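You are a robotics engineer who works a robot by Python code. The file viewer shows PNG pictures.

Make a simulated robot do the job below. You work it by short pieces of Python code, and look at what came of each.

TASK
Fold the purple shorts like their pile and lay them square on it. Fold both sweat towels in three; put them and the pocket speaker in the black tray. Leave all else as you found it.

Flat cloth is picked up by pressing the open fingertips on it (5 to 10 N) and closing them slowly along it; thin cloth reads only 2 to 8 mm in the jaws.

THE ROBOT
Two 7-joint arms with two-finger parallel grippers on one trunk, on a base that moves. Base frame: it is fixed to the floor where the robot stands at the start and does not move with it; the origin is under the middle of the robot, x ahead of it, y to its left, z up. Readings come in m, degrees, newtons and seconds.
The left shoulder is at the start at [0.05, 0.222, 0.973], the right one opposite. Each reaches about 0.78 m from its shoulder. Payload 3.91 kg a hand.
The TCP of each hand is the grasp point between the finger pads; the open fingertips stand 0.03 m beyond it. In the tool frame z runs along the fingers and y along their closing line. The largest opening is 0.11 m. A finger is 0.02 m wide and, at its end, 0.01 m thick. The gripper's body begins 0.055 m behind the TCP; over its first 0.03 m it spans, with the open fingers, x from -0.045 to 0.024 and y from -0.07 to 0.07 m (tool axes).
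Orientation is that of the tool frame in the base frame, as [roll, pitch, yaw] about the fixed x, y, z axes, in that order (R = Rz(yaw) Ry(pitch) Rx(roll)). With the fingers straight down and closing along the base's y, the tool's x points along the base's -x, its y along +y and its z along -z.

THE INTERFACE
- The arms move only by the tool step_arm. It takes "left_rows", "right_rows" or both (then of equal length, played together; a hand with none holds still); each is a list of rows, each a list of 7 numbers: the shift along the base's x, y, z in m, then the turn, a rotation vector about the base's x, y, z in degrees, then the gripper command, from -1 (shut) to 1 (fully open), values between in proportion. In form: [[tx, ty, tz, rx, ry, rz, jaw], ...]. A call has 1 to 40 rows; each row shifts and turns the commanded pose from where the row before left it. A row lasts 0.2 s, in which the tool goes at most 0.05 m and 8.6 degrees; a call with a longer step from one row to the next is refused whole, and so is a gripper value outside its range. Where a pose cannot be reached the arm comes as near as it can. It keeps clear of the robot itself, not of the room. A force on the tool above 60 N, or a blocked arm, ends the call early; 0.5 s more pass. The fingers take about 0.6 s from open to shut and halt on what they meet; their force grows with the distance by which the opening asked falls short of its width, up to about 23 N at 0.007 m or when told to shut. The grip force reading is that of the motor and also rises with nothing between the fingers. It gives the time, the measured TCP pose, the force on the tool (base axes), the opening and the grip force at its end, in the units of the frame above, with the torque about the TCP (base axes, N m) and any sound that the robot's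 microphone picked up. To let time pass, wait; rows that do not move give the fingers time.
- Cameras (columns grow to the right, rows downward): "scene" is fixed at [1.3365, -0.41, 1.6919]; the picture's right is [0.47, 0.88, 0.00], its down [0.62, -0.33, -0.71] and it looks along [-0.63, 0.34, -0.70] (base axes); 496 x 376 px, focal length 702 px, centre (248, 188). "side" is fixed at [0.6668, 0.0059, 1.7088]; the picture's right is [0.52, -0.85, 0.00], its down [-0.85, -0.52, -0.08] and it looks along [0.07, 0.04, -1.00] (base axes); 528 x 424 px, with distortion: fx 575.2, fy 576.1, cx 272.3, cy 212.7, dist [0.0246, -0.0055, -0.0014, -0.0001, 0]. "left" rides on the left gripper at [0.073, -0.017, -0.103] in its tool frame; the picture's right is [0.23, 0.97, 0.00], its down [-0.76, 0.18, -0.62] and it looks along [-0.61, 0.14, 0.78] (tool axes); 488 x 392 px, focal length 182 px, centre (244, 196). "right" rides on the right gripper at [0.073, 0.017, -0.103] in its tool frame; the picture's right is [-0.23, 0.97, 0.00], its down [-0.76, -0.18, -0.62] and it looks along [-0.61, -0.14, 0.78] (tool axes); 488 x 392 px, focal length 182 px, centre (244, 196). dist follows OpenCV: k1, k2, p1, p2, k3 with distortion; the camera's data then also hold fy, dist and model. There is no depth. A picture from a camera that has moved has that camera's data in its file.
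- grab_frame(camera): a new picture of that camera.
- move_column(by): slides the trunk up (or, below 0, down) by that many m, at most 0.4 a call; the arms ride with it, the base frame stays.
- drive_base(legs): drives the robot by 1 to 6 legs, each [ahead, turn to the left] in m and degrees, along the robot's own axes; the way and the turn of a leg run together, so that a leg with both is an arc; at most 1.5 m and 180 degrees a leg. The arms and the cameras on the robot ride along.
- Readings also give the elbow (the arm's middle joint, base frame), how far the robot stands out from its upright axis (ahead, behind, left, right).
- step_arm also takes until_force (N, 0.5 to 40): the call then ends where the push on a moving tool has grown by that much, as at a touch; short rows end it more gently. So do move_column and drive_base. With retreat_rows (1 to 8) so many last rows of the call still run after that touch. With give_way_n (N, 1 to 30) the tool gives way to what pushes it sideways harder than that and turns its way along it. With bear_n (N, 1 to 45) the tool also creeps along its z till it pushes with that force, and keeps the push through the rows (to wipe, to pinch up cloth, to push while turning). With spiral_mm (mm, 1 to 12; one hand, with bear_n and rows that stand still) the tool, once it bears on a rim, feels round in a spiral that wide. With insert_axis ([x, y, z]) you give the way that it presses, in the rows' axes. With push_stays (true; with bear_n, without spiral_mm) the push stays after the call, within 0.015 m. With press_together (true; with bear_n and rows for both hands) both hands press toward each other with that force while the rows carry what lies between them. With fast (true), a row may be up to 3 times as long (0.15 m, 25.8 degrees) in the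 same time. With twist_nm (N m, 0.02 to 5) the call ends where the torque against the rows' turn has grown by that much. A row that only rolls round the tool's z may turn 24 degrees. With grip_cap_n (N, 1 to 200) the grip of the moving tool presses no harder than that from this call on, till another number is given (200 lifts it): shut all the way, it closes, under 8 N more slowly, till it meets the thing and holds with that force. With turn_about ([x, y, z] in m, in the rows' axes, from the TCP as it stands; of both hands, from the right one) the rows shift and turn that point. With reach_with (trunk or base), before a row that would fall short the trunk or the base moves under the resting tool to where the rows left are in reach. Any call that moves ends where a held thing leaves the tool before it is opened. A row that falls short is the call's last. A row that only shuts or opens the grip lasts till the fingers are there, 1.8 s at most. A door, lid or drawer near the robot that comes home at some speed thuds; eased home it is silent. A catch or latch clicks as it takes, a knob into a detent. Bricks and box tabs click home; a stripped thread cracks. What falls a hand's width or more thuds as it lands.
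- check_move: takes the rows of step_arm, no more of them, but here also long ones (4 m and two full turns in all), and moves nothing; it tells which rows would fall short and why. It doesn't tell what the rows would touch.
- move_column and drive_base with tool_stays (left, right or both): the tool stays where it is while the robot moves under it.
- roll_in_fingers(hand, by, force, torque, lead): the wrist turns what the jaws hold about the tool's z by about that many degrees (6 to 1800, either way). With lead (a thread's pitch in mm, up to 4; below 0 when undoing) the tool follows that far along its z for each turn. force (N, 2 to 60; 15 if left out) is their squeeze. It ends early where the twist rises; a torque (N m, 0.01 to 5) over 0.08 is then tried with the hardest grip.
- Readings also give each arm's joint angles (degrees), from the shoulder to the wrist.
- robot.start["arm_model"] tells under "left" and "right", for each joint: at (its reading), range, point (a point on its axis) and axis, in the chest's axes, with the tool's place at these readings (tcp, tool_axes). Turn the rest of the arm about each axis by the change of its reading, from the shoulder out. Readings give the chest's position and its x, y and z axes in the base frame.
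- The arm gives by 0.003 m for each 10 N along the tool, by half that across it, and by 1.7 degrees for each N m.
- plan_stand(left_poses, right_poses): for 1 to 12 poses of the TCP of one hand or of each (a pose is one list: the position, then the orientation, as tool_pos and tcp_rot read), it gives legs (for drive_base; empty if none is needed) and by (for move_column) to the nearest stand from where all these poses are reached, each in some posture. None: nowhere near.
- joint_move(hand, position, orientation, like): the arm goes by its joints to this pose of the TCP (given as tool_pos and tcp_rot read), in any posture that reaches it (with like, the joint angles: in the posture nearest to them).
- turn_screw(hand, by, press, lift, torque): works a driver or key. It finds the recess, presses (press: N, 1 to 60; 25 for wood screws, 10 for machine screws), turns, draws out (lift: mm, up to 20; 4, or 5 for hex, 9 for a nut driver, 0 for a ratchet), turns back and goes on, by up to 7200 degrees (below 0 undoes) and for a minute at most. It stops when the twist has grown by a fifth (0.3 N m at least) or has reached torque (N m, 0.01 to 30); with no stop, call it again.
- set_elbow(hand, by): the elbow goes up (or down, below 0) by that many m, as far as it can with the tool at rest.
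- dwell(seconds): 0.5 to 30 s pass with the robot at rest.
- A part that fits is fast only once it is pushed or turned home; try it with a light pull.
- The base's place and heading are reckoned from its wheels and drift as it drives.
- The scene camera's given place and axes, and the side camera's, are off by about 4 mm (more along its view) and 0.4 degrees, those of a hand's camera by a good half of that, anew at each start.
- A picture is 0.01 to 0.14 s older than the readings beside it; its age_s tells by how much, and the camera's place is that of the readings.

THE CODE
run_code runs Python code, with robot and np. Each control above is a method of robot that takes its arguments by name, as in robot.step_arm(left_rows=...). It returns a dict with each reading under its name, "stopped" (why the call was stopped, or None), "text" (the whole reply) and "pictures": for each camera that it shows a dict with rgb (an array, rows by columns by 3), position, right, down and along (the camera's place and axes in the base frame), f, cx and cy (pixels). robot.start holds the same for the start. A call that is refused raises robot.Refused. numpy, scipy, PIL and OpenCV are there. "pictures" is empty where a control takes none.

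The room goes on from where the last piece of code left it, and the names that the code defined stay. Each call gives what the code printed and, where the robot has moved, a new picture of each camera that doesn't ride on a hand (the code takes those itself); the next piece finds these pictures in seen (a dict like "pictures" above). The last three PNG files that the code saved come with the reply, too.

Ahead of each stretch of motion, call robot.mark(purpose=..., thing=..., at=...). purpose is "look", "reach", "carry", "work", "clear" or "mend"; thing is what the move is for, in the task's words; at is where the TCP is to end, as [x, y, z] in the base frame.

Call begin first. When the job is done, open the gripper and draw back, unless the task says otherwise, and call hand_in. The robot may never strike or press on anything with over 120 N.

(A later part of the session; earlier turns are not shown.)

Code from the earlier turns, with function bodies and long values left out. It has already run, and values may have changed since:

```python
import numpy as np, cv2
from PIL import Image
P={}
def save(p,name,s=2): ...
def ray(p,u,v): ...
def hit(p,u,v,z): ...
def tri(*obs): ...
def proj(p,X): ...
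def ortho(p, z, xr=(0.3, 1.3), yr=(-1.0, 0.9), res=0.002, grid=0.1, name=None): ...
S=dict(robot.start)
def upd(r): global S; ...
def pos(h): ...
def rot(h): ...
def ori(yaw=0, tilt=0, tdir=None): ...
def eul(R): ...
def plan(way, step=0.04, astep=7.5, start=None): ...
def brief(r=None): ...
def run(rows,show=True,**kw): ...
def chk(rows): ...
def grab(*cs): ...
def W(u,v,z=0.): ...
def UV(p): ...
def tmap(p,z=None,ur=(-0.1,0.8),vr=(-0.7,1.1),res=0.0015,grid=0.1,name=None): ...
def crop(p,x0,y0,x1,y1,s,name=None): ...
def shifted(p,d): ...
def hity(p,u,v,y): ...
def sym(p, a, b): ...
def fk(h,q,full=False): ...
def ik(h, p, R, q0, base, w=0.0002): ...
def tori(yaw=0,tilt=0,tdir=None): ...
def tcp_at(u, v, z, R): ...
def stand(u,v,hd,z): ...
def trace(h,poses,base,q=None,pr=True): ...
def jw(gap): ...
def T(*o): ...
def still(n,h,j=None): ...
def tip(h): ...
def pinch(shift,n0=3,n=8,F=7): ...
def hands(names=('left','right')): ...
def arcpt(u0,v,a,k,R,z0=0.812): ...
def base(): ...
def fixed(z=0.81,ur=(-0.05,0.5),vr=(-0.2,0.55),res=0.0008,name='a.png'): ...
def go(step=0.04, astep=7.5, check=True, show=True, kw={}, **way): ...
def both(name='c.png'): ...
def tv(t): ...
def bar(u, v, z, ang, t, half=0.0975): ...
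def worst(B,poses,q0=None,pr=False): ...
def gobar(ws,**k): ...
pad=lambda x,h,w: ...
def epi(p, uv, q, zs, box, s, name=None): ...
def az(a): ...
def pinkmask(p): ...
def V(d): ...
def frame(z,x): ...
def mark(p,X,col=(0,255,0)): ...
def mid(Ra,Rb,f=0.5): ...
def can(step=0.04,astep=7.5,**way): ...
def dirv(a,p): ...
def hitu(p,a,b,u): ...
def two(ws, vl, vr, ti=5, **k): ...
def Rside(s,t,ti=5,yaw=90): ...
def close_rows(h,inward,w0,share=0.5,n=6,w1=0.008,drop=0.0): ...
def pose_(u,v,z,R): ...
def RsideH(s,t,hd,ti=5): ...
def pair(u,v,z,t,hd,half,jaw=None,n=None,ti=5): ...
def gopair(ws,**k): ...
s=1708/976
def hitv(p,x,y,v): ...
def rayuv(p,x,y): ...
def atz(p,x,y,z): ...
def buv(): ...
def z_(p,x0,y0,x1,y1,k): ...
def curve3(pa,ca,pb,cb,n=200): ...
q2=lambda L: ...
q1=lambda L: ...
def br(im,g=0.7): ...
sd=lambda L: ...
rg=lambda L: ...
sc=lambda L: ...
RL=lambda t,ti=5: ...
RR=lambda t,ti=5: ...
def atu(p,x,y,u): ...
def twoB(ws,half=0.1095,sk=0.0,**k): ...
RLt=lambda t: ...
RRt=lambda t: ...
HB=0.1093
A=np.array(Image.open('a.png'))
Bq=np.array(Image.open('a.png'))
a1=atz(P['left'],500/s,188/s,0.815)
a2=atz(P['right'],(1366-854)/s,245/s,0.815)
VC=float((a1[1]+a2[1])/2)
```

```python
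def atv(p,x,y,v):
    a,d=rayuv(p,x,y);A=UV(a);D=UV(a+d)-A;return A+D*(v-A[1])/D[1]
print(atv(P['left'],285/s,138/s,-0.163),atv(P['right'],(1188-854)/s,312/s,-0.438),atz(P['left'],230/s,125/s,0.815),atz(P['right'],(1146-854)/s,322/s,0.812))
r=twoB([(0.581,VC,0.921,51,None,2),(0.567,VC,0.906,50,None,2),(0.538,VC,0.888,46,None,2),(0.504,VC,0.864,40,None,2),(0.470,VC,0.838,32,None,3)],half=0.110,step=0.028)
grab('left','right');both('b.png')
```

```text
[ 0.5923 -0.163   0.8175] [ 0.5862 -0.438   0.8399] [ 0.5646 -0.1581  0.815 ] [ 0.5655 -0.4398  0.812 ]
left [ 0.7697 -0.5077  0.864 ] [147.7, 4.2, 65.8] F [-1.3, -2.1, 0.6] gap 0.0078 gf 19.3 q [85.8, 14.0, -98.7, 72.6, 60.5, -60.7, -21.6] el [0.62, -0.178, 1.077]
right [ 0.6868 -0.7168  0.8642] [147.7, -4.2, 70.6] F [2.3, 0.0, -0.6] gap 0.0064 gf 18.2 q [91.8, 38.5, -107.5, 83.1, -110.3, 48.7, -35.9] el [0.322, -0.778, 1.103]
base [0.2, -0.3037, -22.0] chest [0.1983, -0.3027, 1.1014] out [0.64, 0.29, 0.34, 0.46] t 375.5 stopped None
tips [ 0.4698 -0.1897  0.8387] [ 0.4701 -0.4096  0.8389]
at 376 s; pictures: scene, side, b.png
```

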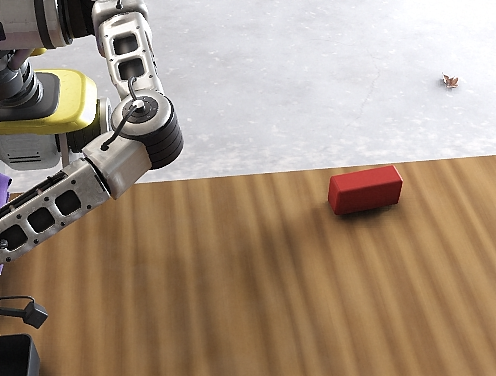

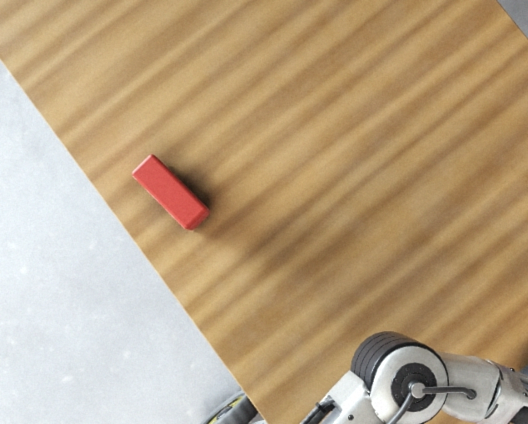

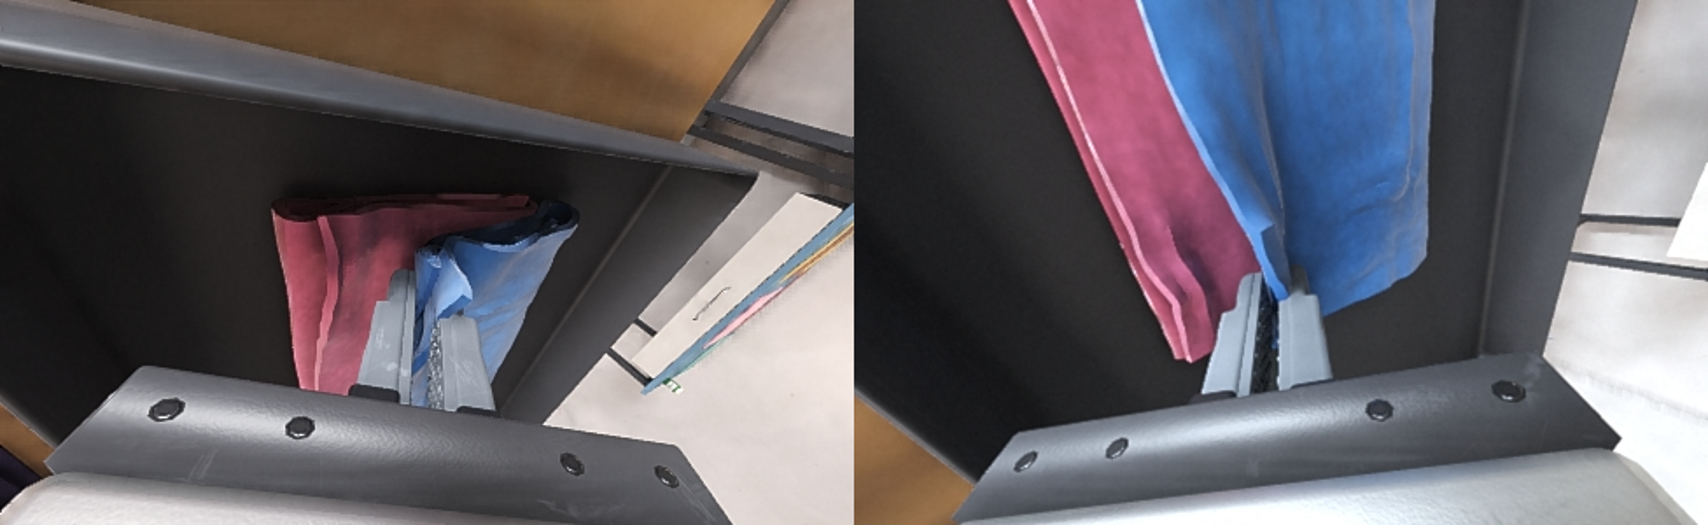

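```python
r=twoB([(0.449,VC,0.836,24,None,3)],half=0.110,show=False)
robot.mark(purpose="clear",thing="blue sweat towel",at=list(W(0.40,-0.30,0.98)))
r=twoB([(0.444,VC,0.837,21,jw(0.024),3),(0.426,VC,0.836,13,jw(0.026),3),(0.405,VC,0.836,5,jw(0.026),3),(0.402,VC,0.89,6,jw(0.03),2),(0.40,VC,0.95,12,jw(0.04),2)],half=0.110)
grab('side','scene','left','right');both('b.png')
tmap(P['left'],0.825,(0.32,0.72),(-0.62,-0.08),0.0008,0.05,'a.png');A=np.array(Image.open('a.png'))
tmap(P['right'],0.825,(0.32,0.72),(-0.62,-0.08),0.0008,0.05,'a.png');Bq=np.array(Image.open('a.png'))
Image.fromarray(np.hstack([A,Bq])).save('a.png')
```

```text
tips [ 0.4486 -0.1899  0.836 ] [ 0.4491 -0.4101  0.8357]
left [ 0.7136 -0.4853  0.9791] [168.1, 4.8, 67.4] F [-0.7, -0.8, -0.8] gap 0.04 gf 0.1 q [97.2, 14.5, -89.0, 73.0, 88.2, -84.4, -31.0] el [0.619, -0.175, 1.139]
right [ 0.6302 -0.6949  0.9786] [168.0, -4.9, 69.4] F [1.6, -1.1, 0.2] gap 0.0397 gf 0.1 q [105.3, 39.6, -101.5, 83.5, -82.5, 77.5, -48.0] el [0.311, -0.778, 1.161]
base [0.2, -0.3037, -22.0] chest [0.1985, -0.303, 1.1015] out [0.59, 0.29, 0.34, 0.46] t 380.6 stopped None
tips [ 0.3996 -0.1896  0.9498] [ 0.3997 -0.41    0.9494]
at 381 s; pictures: scene, side, b.png, a.png
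```

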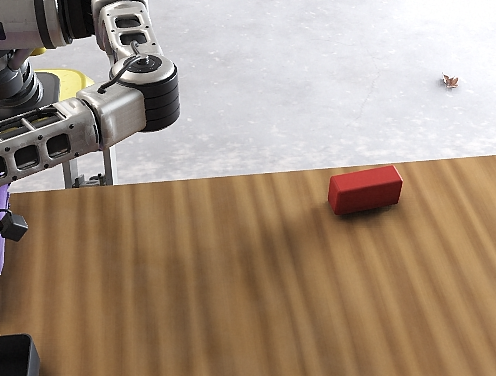

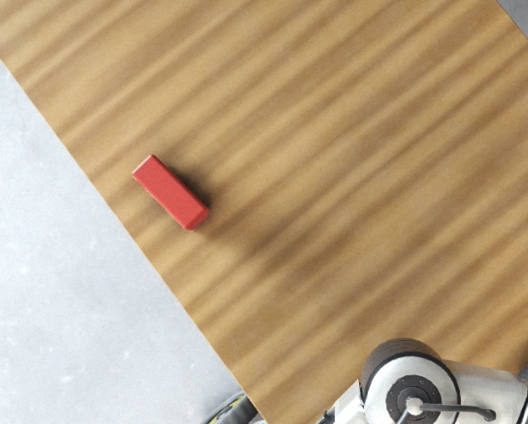

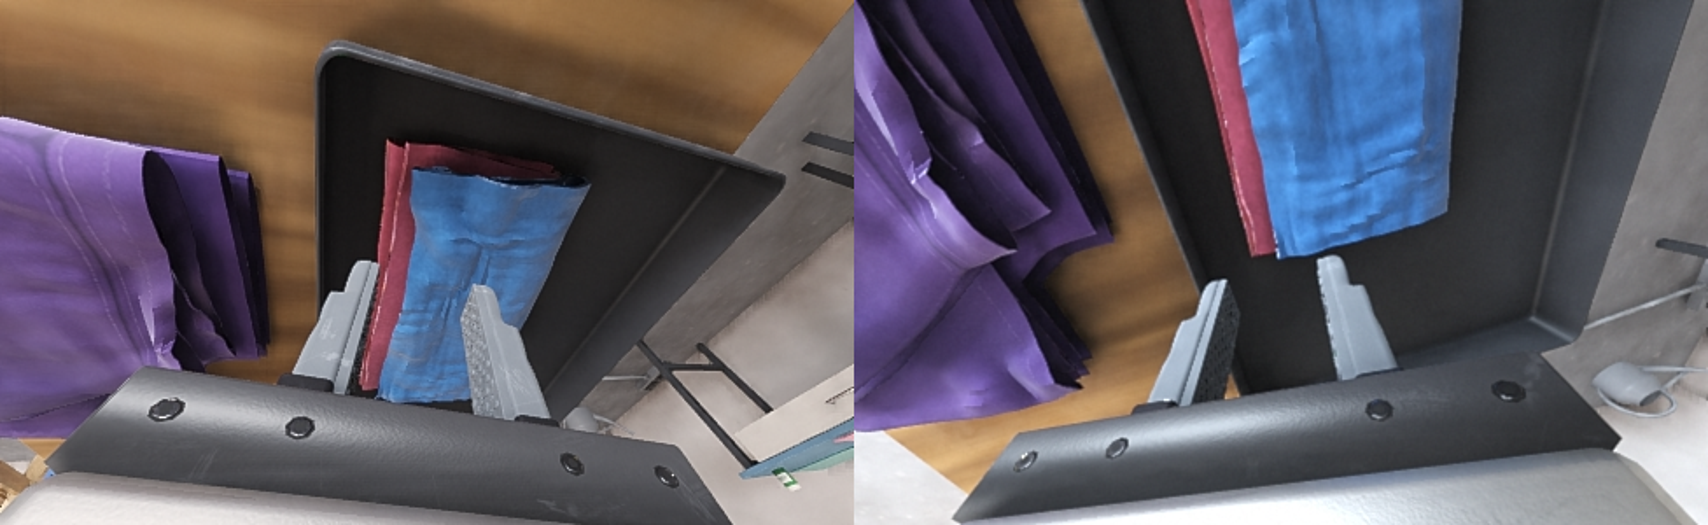

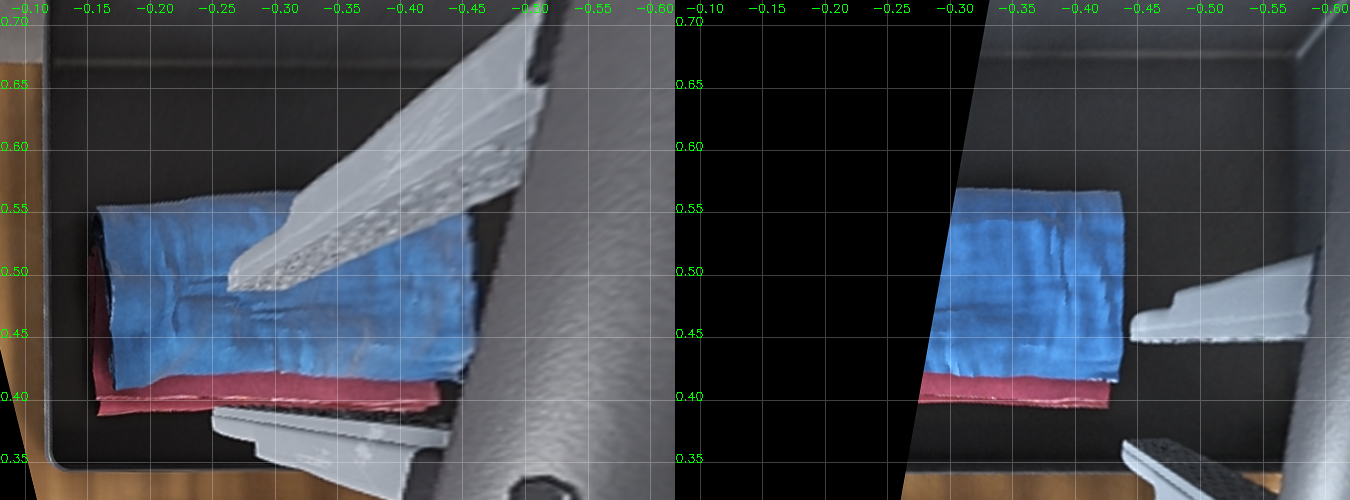

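```python
def Rsp(yaw,t):
    # hand leaning back by t from the speaker's free end, which points to azimuth yaw; camera on the leaning side
    return tori(yaw,t,yaw)
print([UV(W(0,0,0)+Rsp(97,25).apply(e)).round(2) for e in np.eye(3)])
print([UV(W(0,0,0)+Rsp(-90,5).apply(e)).round(2) for e in np.eye(3)],[UV(W(0,0,0)+rot('left').apply(e)).round(2) for e in np.eye(3)])
L=[((0.37,-0.04,0.97),Rsp(-35,10),jw(0.05)),((0.28,0.17,0.97),Rsp(30,16),jw(0.062)),((0.112,0.36,0.92),Rsp(97,25),jw(0.07))]
print(can(left=L,astep=8.4))
trace('left',[pose_(*w[0],w[1]) for w in L]+[pose_(0.10,0.40,0.83,Rsp(97,25))],base())
tmap(P['side'],0.86,(0.02,0.2),(0.32,0.53),0.0003,0.01,'a.png')
```

```text
[array([ 0.11, -0.9 , -0.42]), array([-0.99, -0.12,  0.  ]), array([-0.05,  0.42, -0.91])]
[array([ 0.  ,  1.  , -0.09]), array([ 1.,  0., -0.]), array([ 0.  , -0.09, -1.  ])] [array([ 0.02,  1.  , -0.08]), array([0.98, 0.  , 0.21]), array([ 0.2 , -0.09, -0.98])]
(True, 'every row is in reach')
left [ 0.366 -0.037  1.   ] err 0.000 0.0 [ 99.  40. -88.  88.  95. -89.  15.] elb z 1.14
left [0.273 0.166 0.999] err 0.000 0.0 [101.  76. -87. 112.  83. -95.  66.] elb z 1.12
left [0.114 0.347 0.947] err 0.000 0.0 [  97.  106.  -92.  117.   66. -102.  105.] elb z 1.09
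left [0.102 0.387 0.857] err 0.000 0.0 [  92.  108. -105.  110.   60.  -83.  105.] elb z 1.09
at 381 s; pictures: scene, side, a.png
```

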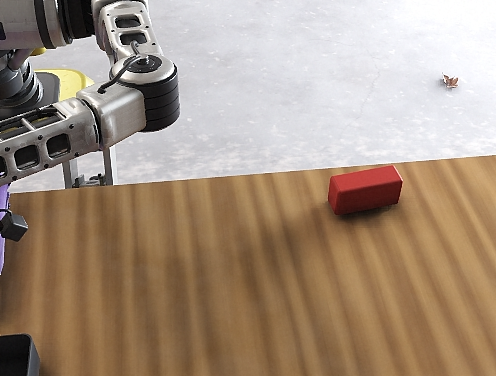

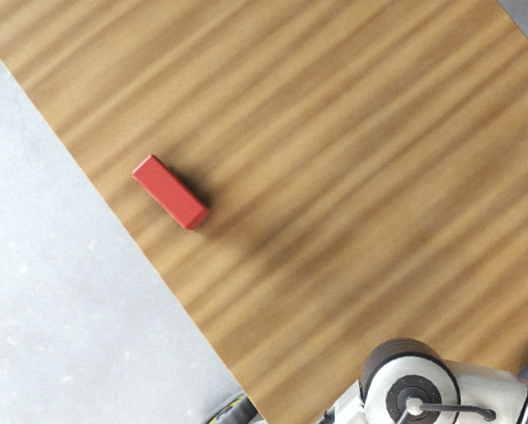

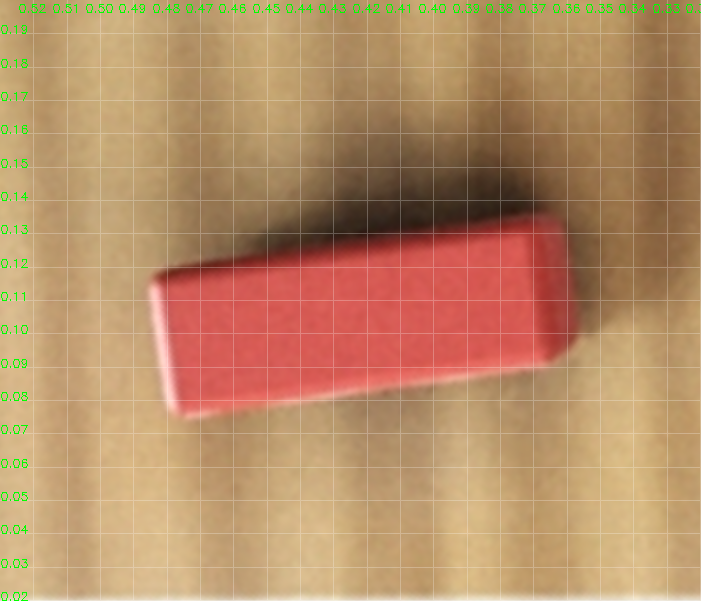

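```python
robot.mark(purpose="reach",thing="pocket speaker",at=list(W(0.10,0.385,0.86)))
L=[((0.37,-0.04,0.97),Rsp(-35,10),jw(0.05)),((0.27,0.18,0.97),Rsp(30,16),jw(0.062)),((0.105,0.36,0.905),Rsp(98,25),jw(0.072))]
r=go(left=L,astep=8.4,step=0.045)
grab('side','scene','left')
tmap(P['left'],0.86,(0.02,0.2),(0.32,0.53),0.0003,0.01,'a.png')
Image.fromarray(cv2.resize(P['left']['rgb'][:280],None,fx=2.5,fy=2.5,interpolation=cv2.INTER_CUBIC)).save('b.png')
```

```text
left [0.6438 0.1176 0.932 ] [-180.0, 24.9, -103.3] F [-1.2, -1.4, 1.6] gap 0.0722 gf 0.1 q [96.4, 107.8, -94.2, 118.2, 65.4, -100.5, 106.7] el [0.373, 0.179, 1.091]
right [ 0.6305 -0.6951  0.9784] [167.9, -4.9, 69.4] F [0.2, -0.4, -0.5] gap 0.0397 gf 0.0 q [105.4, 39.6, -101.7, 83.5, -82.5, 77.3, -48.0] el [0.311, -0.778, 1.161]
base [0.2, -0.3037, -22.0] chest [0.1983, -0.3029, 1.1009] out [0.59, 0.29, 0.59, 0.46] t 385.9 stopped None
tips [0.1038 0.3598 0.9048] [ 0.4001 -0.4101  0.9492]
at 386 s; pictures: scene, side, a.png, b.png
```

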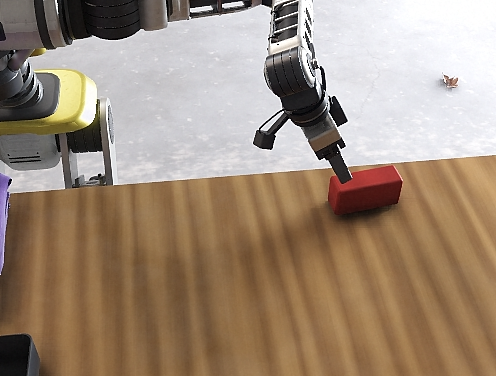

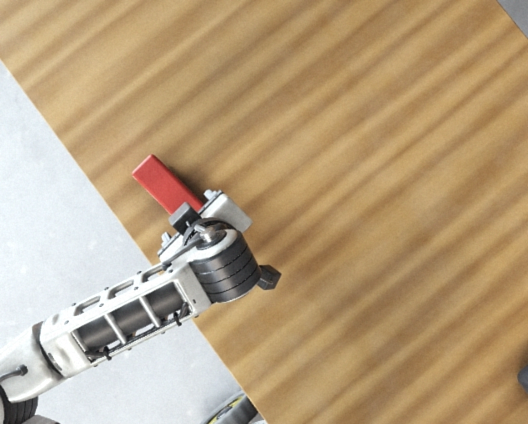

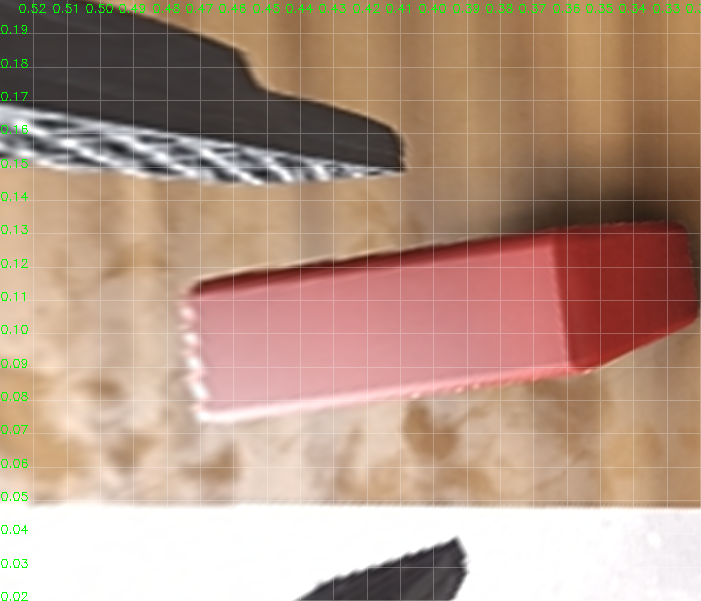

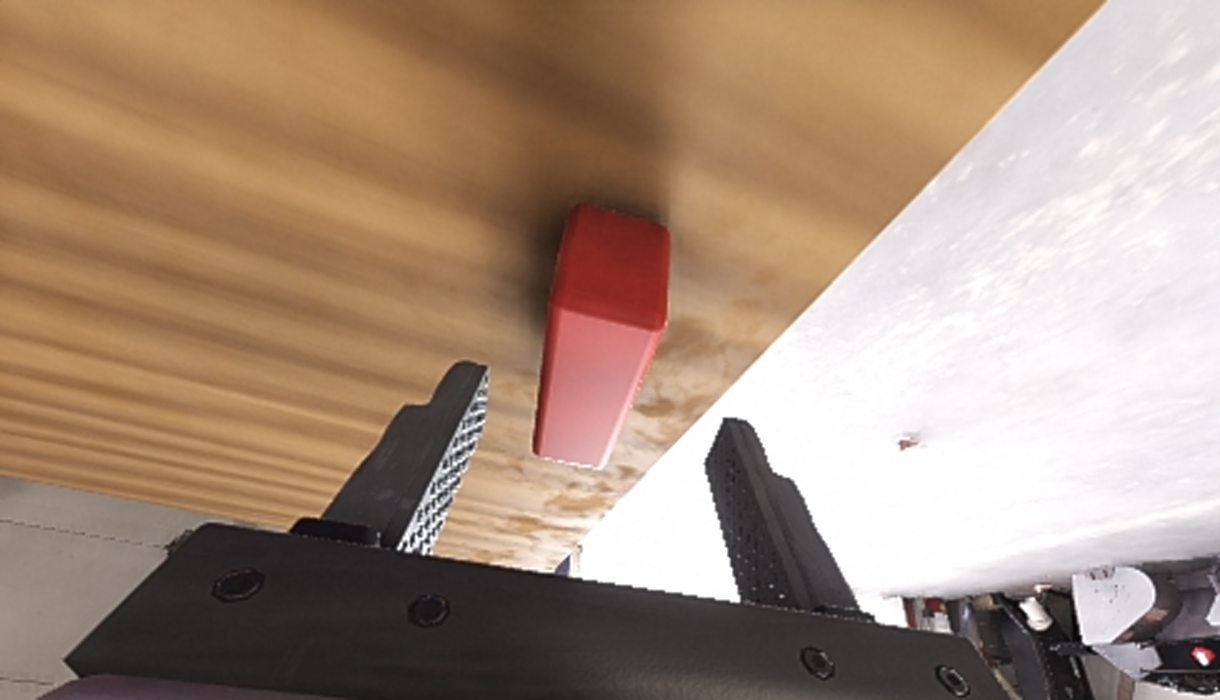

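```python
r=go(left=[((0.108,0.380,0.865),None,jw(0.066),2),((0.1053,0.398,0.826),None,jw(0.064),3),(None,None,-1,2)])
grab('left');Image.fromarray(cv2.resize(P['left']['rgb'][:280],None,fx=2,fy=2,interpolation=cv2.INTER_CUBIC)).save('a.png')
if S['left_finger_gap']>0.035 and S['left_gripper_force']>10:
    robot.mark(purpose="carry",thing="pocket speaker",at=list(W(0.37,-0.21,1.0)))
    r=go(left=[((0.112,0.392,0.875),None,-1,3)])
    grab('left');Image.fromarray(cv2.resize(P['left']['rgb'][:280],None,fx=2,fy=2,interpolation=cv2.INTER_CUBIC)).save('b.png')
```

```text
left [0.6601 0.1525 0.8532] [179.6, 25.0, -103.9] F [-1.1, -2.9, 1.2] gap 0.0452 gf 23.1 q [92.4, 106.0, -106.3, 108.6, 60.3, -83.4, 106.0] el [0.381, 0.177, 1.092]
right [ 0.6305 -0.695   0.9784] [167.9, -4.9, 69.4] F [1.2, -0.9, -1.1] gap 0.0397 gf 0.1 q [105.5, 39.6, -101.7, 83.5, -82.4, 77.4, -48.0] el [0.311, -0.778, 1.161]
base [0.2, -0.3037, -22.0] chest [0.1983, -0.3028, 1.1004] out [0.59, 0.29, 0.62, 0.46] t 388.1 stopped None
tips [0.106  0.3983 0.826 ] [ 0.4    -0.41    0.9492]
left [0.6635 0.1438 0.9018] [179.6, 24.8, -103.9] F [-1.3, -0.5, -5.0] gap 0.0452 gf 22.4 q [94.2, 106.4, -98.2, 110.7, 63.4, -92.5, 103.1] el [0.38, 0.178, 1.093]
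right [ 0.6307 -0.6949  0.9785] [167.9, -4.9, 69.4] F [1.4, -1.1, -1.1] gap 0.0397 gf 0.0 q [105.5, 39.6, -101.7, 83.5, -82.4, 77.4, -48.0] el [0.311, -0.778, 1.161]
base [0.2, -0.3037, -22.0] chest [0.1985, -0.3026, 1.1004] out [0.59, 0.29, 0.62, 0.46] t 389.2 stopped None
tips [0.1124 0.3914 0.8746] [ 0.4002 -0.4098  0.9493]
at 389 s; pictures: scene, side, a.png, b.png
```

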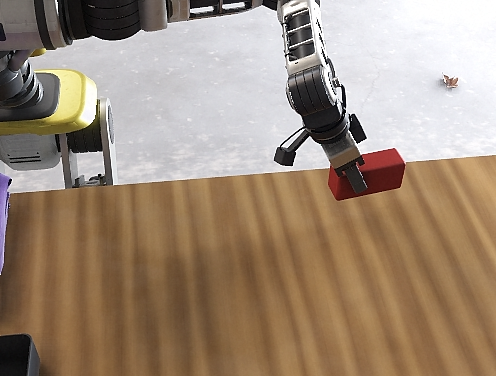

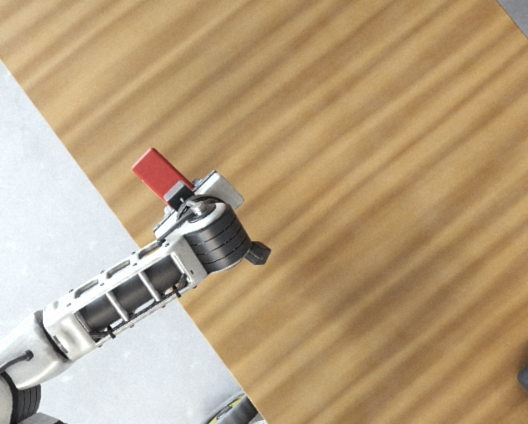

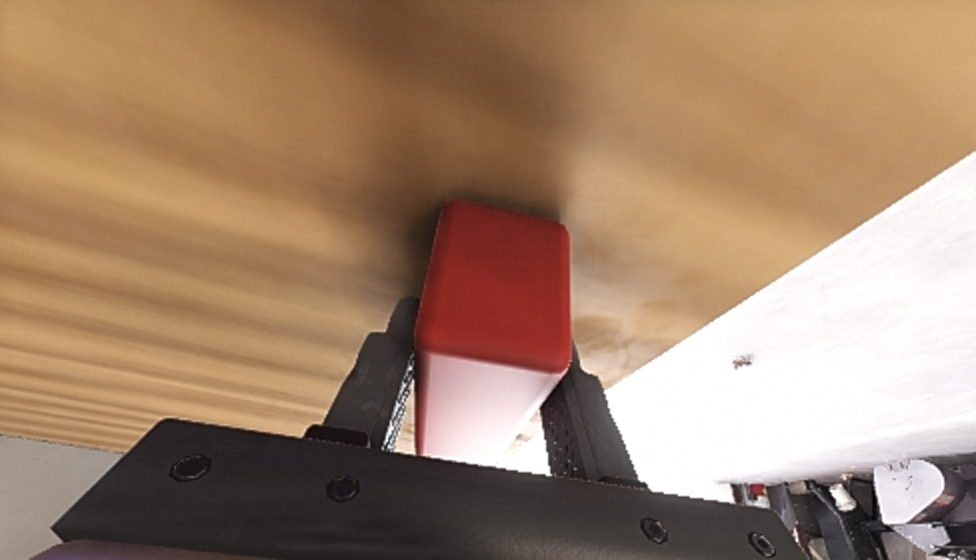

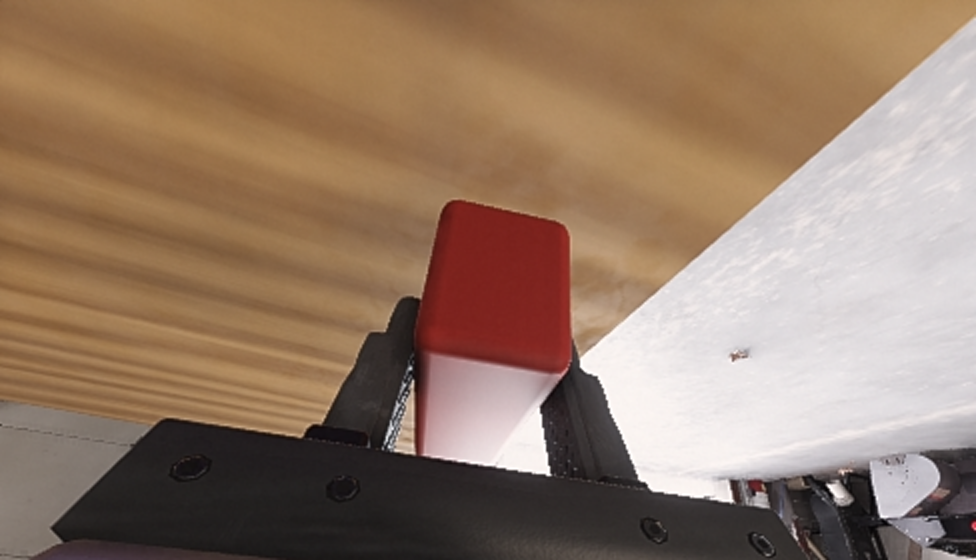

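```python
Rh=tori(-90,30,90);zr=np.array([0,np.sin(np.radians(30)),-np.cos(np.radians(30))])
Gr=np.array([0.40,-0.294,0.962]);pre=Gr-0.08*zr
Rc=rot('right')
L=[((0.25,0.20,0.94),Rsp(35,25),-1),((0.365,-0.05,0.96),Rsp(-35,25),-1),((0.40,-0.25,0.96),Rsp(-90,25),-1)]
Rr=[((0.40,-0.39,0.99),mid(Rc,Rh,0.35),jw(0.055)),((0.40,-0.37,1.03),mid(Rc,Rh,0.75),jw(0.068)),(tuple(pre),Rh,jw(0.07))]
robot.mark(purpose="carry",thing="pocket speaker",at=list(tcp_at(0.40,-0.25,0.96,Rsp(-90,25))))
r=go(left=L,right=Rr,step=0.04,astep=7.5)
grab('side','scene','left','right');both('b.png')
tmap(P['right'],0.994,(0.32,0.48),(-0.36,-0.18),0.0003,0.01,'a.png')
```

```text
left [ 0.7014 -0.534   0.987 ] [-179.9, 24.8, 68.5] F [1.5, -0.4, -0.8] gap 0.0452 gf 23.1 q [93.0, 10.1, -83.0, 57.9, 105.0, -79.3, -41.7] el [0.615, -0.198, 1.12]
right [ 0.659  -0.6373  1.058 ] [179.9, -29.7, 68.1] F [1.3, -2.0, 1.4] gap 0.0687 gf 0.0 q [102.7, 32.2, -88.4, 64.1, -59.1, 85.5, -56.0] el [0.343, -0.756, 1.1599]
base [0.2, -0.3037, -22.0] chest [0.1986, -0.3028, 1.1021] out [0.61, 0.29, 0.32, 0.43] t 395.1 stopped None
tips [ 0.4001 -0.2494  0.9598] [ 0.399  -0.3336  1.0319]
at 395 s; pictures: scene, side, b.png, a.png
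```

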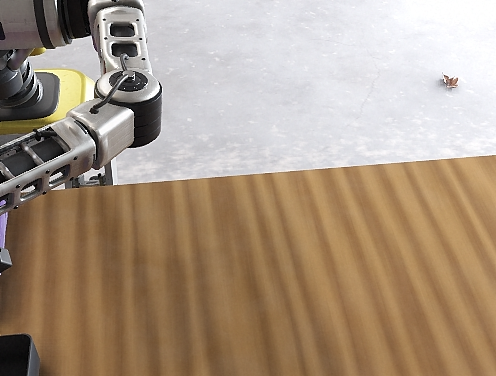

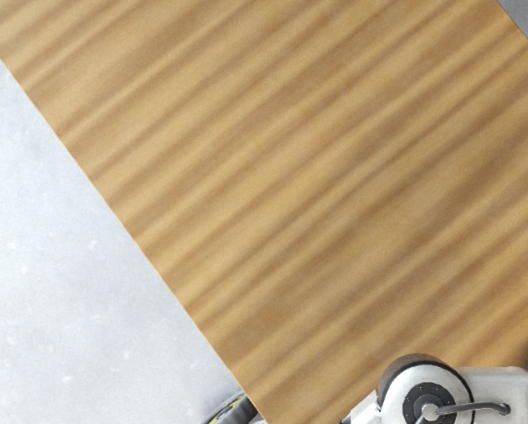

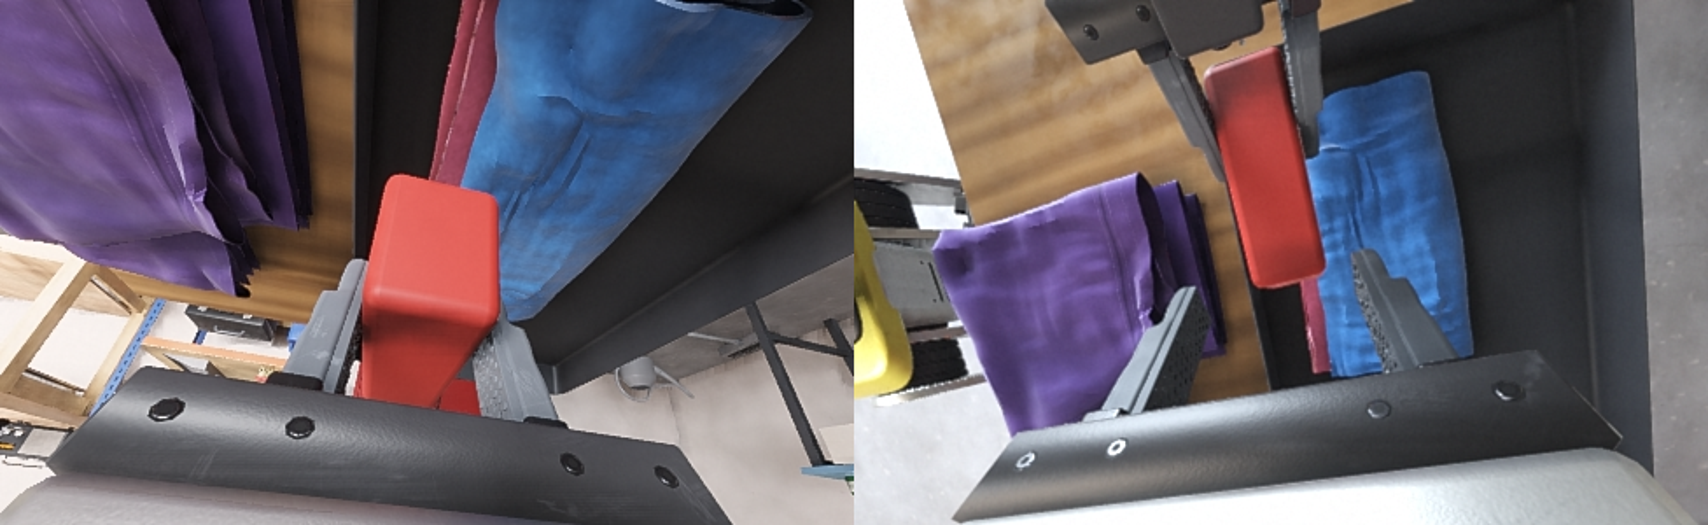

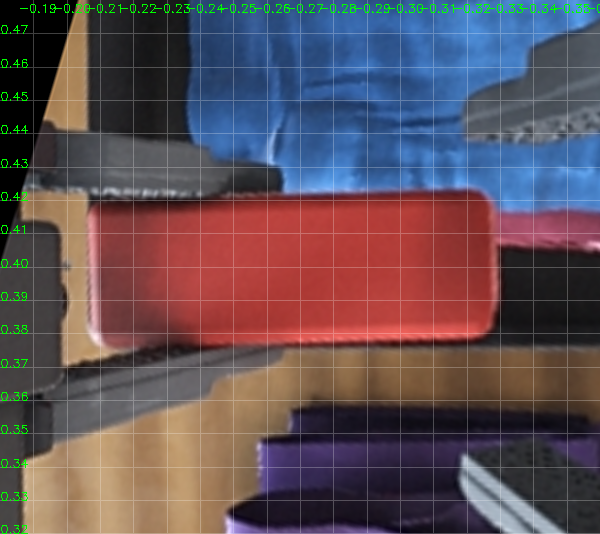

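```python
robot.mark(purpose="reach",thing="pocket speaker",at=list(tcp_at(0.40,-0.292,0.961,Rh)))
r=go(right=[((0.40,-0.292,0.961),None,jw(0.062),5),(None,None,-1,2)])
ok=S['right_finger_gap']>0.04 and S['right_gripper_force']>12 and not r['stopped']
print(ok)
grab('left','right');both('b.png')
```

```text
left [ 0.7011 -0.5344  0.9871] [-179.8, 25.0, 68.6] F [1.3, -0.7, -2.2] gap 0.0447 gf 21.8 q [93.0, 10.1, -82.9, 57.8, 105.1, -79.3, -41.7] el [0.615, -0.198, 1.12]
right [ 0.6758 -0.5996  0.9865] [179.8, -29.6, 68.2] F [1.8, 0.2, -0.4] gap 0.0447 gf 23.0 q [95.7, 29.4, -90.1, 67.9, -62.9, 76.0, -53.8] el [0.359, -0.748, 1.129]
base [0.2, -0.3037, -22.0] chest [0.1985, -0.3029, 1.102] out [0.61, 0.29, 0.32, 0.41] t 397.5 stopped None
tips [ 0.4    -0.25    0.9599] [ 0.4007 -0.2924  0.9604]
True
at 398 s; pictures: scene, side, b.png
```

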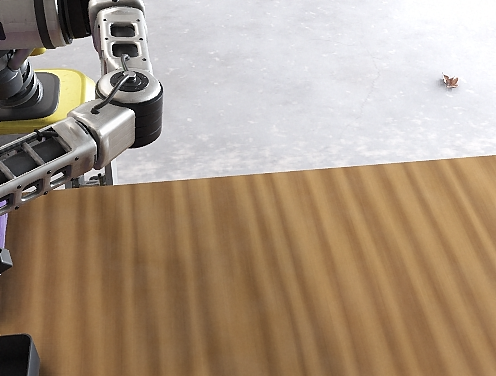

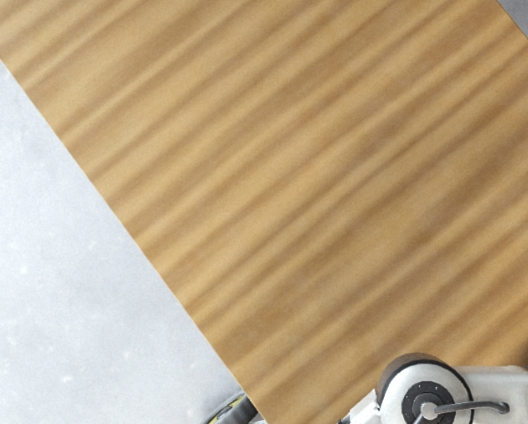

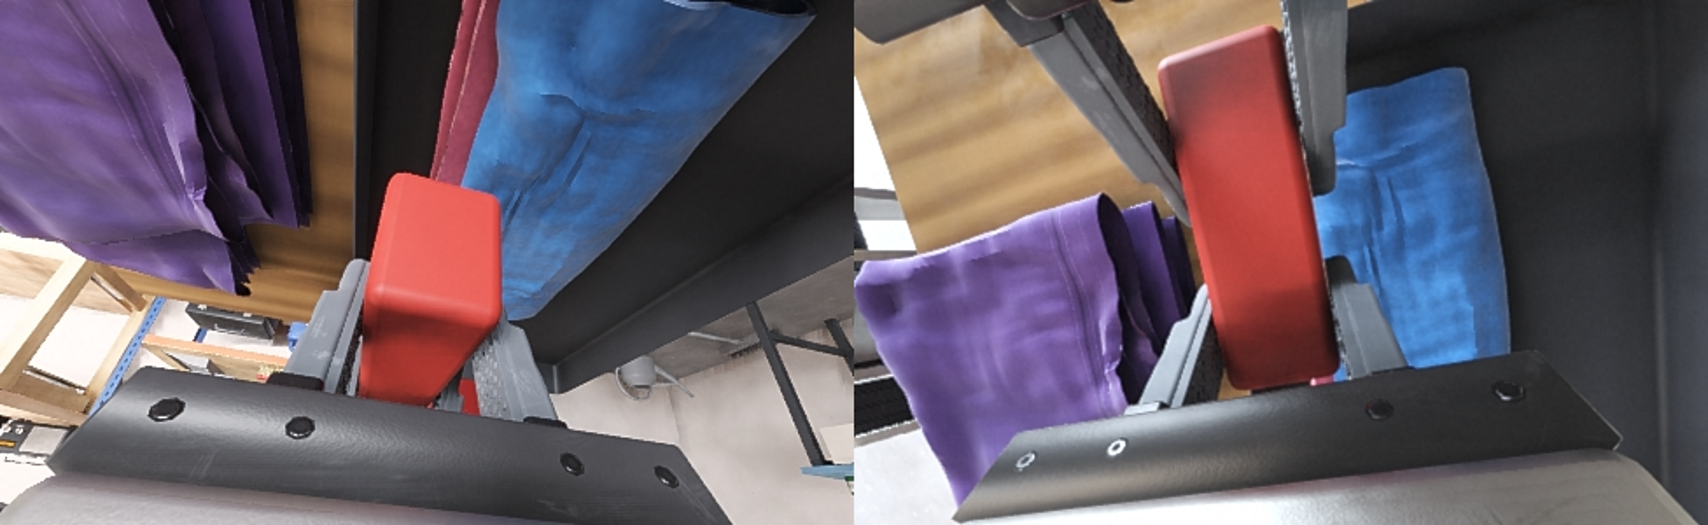

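```python
robot.mark(purpose="clear",thing="pocket speaker",at=list(W(0.38,-0.17,1.06)))
r=go(left=[(None,None,jw(0.07),2),((0.397,-0.205,1.025),None,jw(0.07),3)],show=False)
robot.mark(purpose="carry",thing="pocket speaker",at=list(tcp_at(0.495,-0.512,0.83,tori(-180,30,0))))
r=go(left=[((0.35,-0.12,1.045),Rsp(-80,18),jw(0.08)),((0.30,-0.06,1.05),Rsp(-70,12),jw(0.09))],right=[((0.44,-0.42,0.955),tori(-135,30,45),-1),((0.495,-0.512,0.915),tori(-180,30,0),-1)],step=0.035,astep=7)
grab('left','right');both('b.png')
tmap(P['right'],0.81,(0.33,0.72),(-0.65,-0.35),0.0006,0.02,'a.png')
```

```text
tips [ 0.3971 -0.2043  1.0257] [ 0.4007 -0.2925  0.9595]
left [ 0.674  -0.3264  1.0787] [-180.0, 12.3, 88.2] F [0.5, -2.8, -0.5] gap 0.0887 gf 0.1 q [107.5, 43.6, -82.5, 96.7, 108.3, -95.7, -12.6] el [0.603, -0.022, 1.172]
right [ 0.6743 -0.8186  0.9433] [-180.0, -30.3, -21.7] F [2.5, -1.0, -0.2] gap 0.0447 gf 23.1 q [102.4, 42.9, -110.0, 72.6, -93.8, 55.4, 32.6] el [0.299, -0.788, 1.144]
base [0.2, -0.3037, -22.0] chest [0.1985, -0.303, 1.1005] out [0.66, 0.29, 0.48, 0.48] t 403.3 stopped None
tips [ 0.3001 -0.0601  1.0494] [ 0.4953 -0.5113  0.9174]
at 403 s; pictures: scene, side, b.png, a.png
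```

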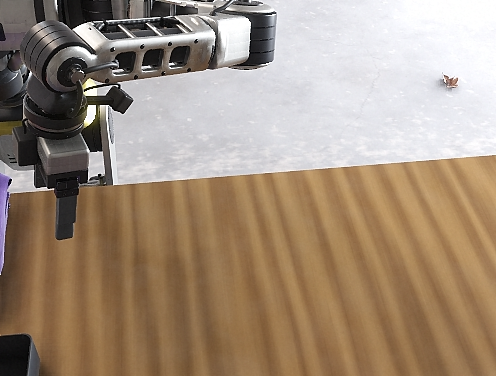

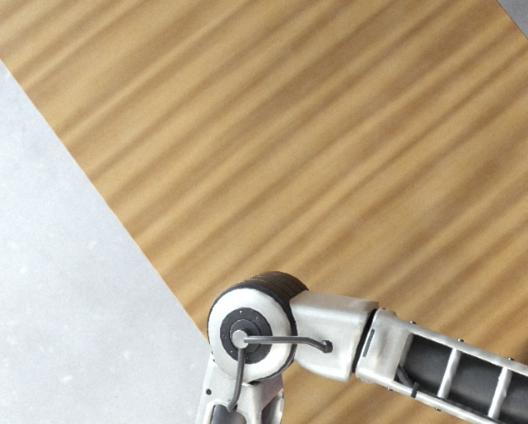

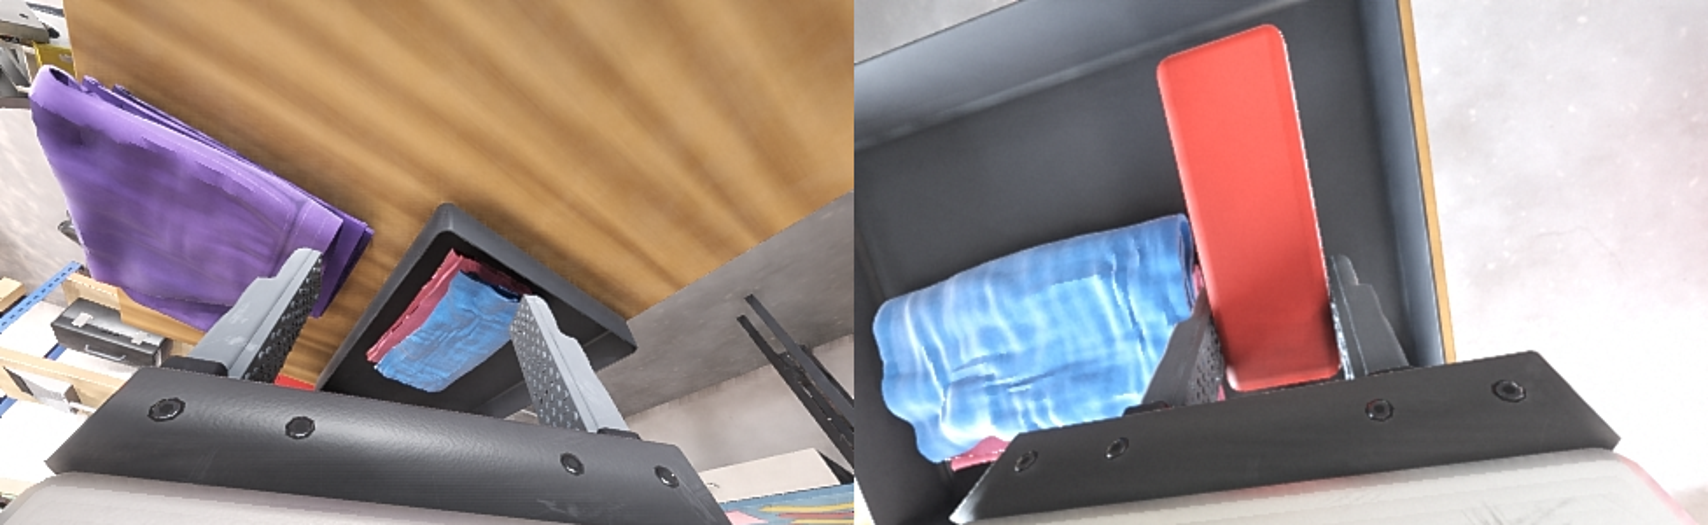

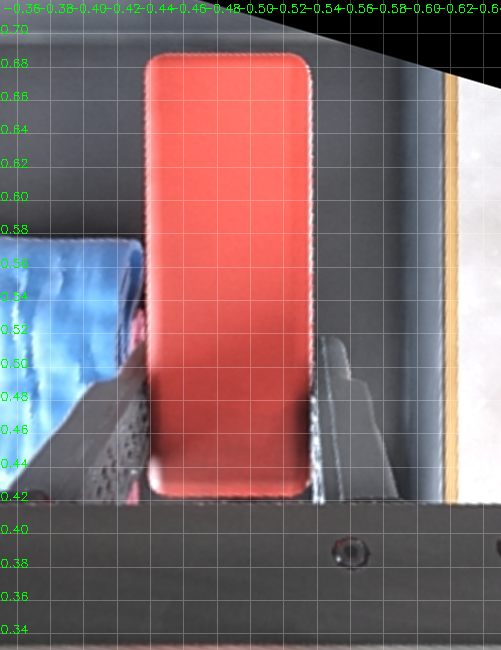

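```python
r=go(right=[((0.497,-0.514,0.842),None,-1,4)],show=False)
r=run({'right':[[0,0,-0.003,0,0,0,-1]]*6},until_force=5)
print(tip('right'));print(r['text'][-300:])
grab('left','right');both('b.png')
```

```text
tips [ 0.3004 -0.0605  1.0492] [ 0.4965 -0.515   0.8416]
STOPPED stopped in row 6 (right hand): the force on the tool changed by as much as was asked; the commanded pose now lies on the row's line, as far along as the tool got
left [ 0.6739 -0.3265  1.0785] [-180.0, 12.3, 88.2] F [1.2, -1.1, -0.4] gap 0.0887 gf 0.0 q [107.5, 43.6, -82.5, 96.7, 108.3, -95.6, -12.6] el [0.603, -0.022, 1.172]
right [ 0.6743 -0.8217  0.8574] [179.8, -30.1, -21.5] F [1.8, -2.1, 1.2] gap 0.0447 gf 23.1 q [92.8, 41.2, -111.3, 69.3, -98.5, 46.5, 34.8] el [0.31, -0.786, 1.105]
base [0.2, -0.3037, -22.0] chest [0.1982, -0.3027, 1.1005] out [0.67, 0.29, 0.48, 0.47] t 406.4 stopped stopped in row 6 (right hand): the force on the tool changed by as much as was asked; the commanded pose now lies on the row's line, as far along as the tool got
[ 0.4964 -0.5142  0.8314]
position: [0.1982, -0.3027, 1.1005]
chest axes: [[0.9252, -0.3794, 0.0002], [0.3794, 0.9252, 0.0], [-0.0001, 0.0001, 1.0]]
stops so far: 1
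stopped in row 6 (right hand): the force on the tool changed by as much as was asked; the commanded pose now lies on the row's line, as far along as the tool got
at 406 s; pictures: scene, side, b.png
```

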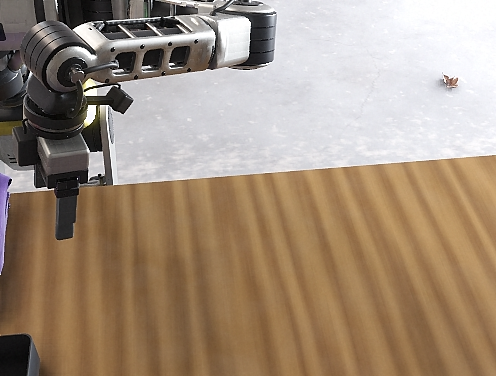

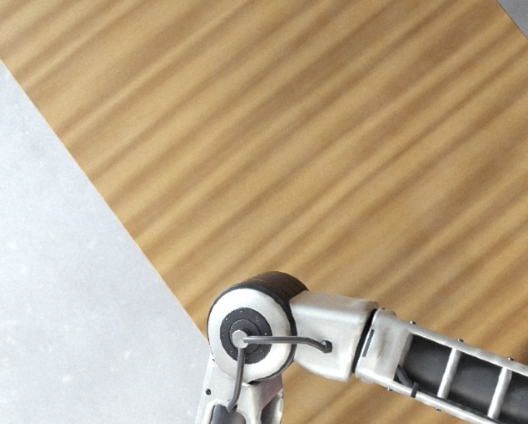

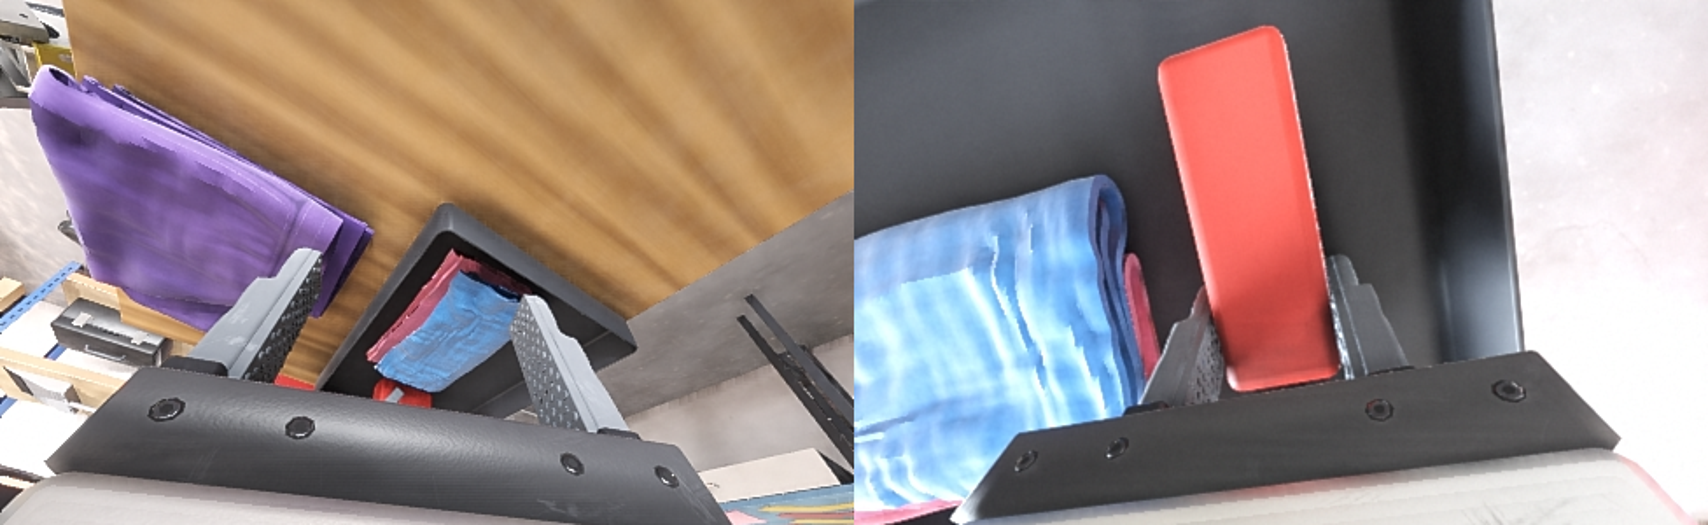

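```python
robot.mark(purpose="clear",thing="pocket speaker",at=list(W(0.29,-0.42,1.11)))
r=go(right=[(None,None,jw(0.064),2),((0.465,-0.514,0.90),None,jw(0.064),3),((0.41,-0.47,1.02),tori(-180,28,0),jw(0.09))],show=False)
grab('right');F1=P['right']
r=go(right=[((0.30,-0.40,1.09),tori(-180,24,0),jw(0.09))])
grab('side','scene','left','right');both('b.png')
Image.fromarray(cv2.resize(F1['rgb'][:260],None,fx=2.5,fy=2.5,interpolation=cv2.INTER_CUBIC)).save('a.png')
tmap(P['right'],0.85,(-0.03,0.6),(-0.66,-0.08),0.0008,0.05,'c.png')
```

```text
tips [ 0.3001 -0.0604  1.0493] [ 0.4104 -0.4706  1.0182]
left [ 0.674  -0.3268  1.0784] [-180.0, 12.3, 88.2] F [0.7, 0.7, -0.4] gap 0.0887 gf 0.0 q [107.4, 43.6, -82.5, 96.8, 108.2, -95.6, -12.6] el [0.603, -0.022, 1.172]
right [ 0.5366 -0.6439  1.1177] [-180.0, -23.9, -21.8] F [-0.2, -2.3, -1.3] gap 0.0896 gf 0.1 q [128.4, 47.9, -99.1, 109.7, -80.2, 88.2, 60.4] el [0.238, -0.784, 1.232]
base [0.2, -0.3037, -22.0] chest [0.1984, -0.303, 1.1013] out [0.51, 0.29, 0.48, 0.49] t 410.9 stopped None
tips [ 0.3002 -0.0604  1.0491] [ 0.2998 -0.3999  1.0903]
at 411 s; pictures: scene, side, b.png, a.png, c.png
```

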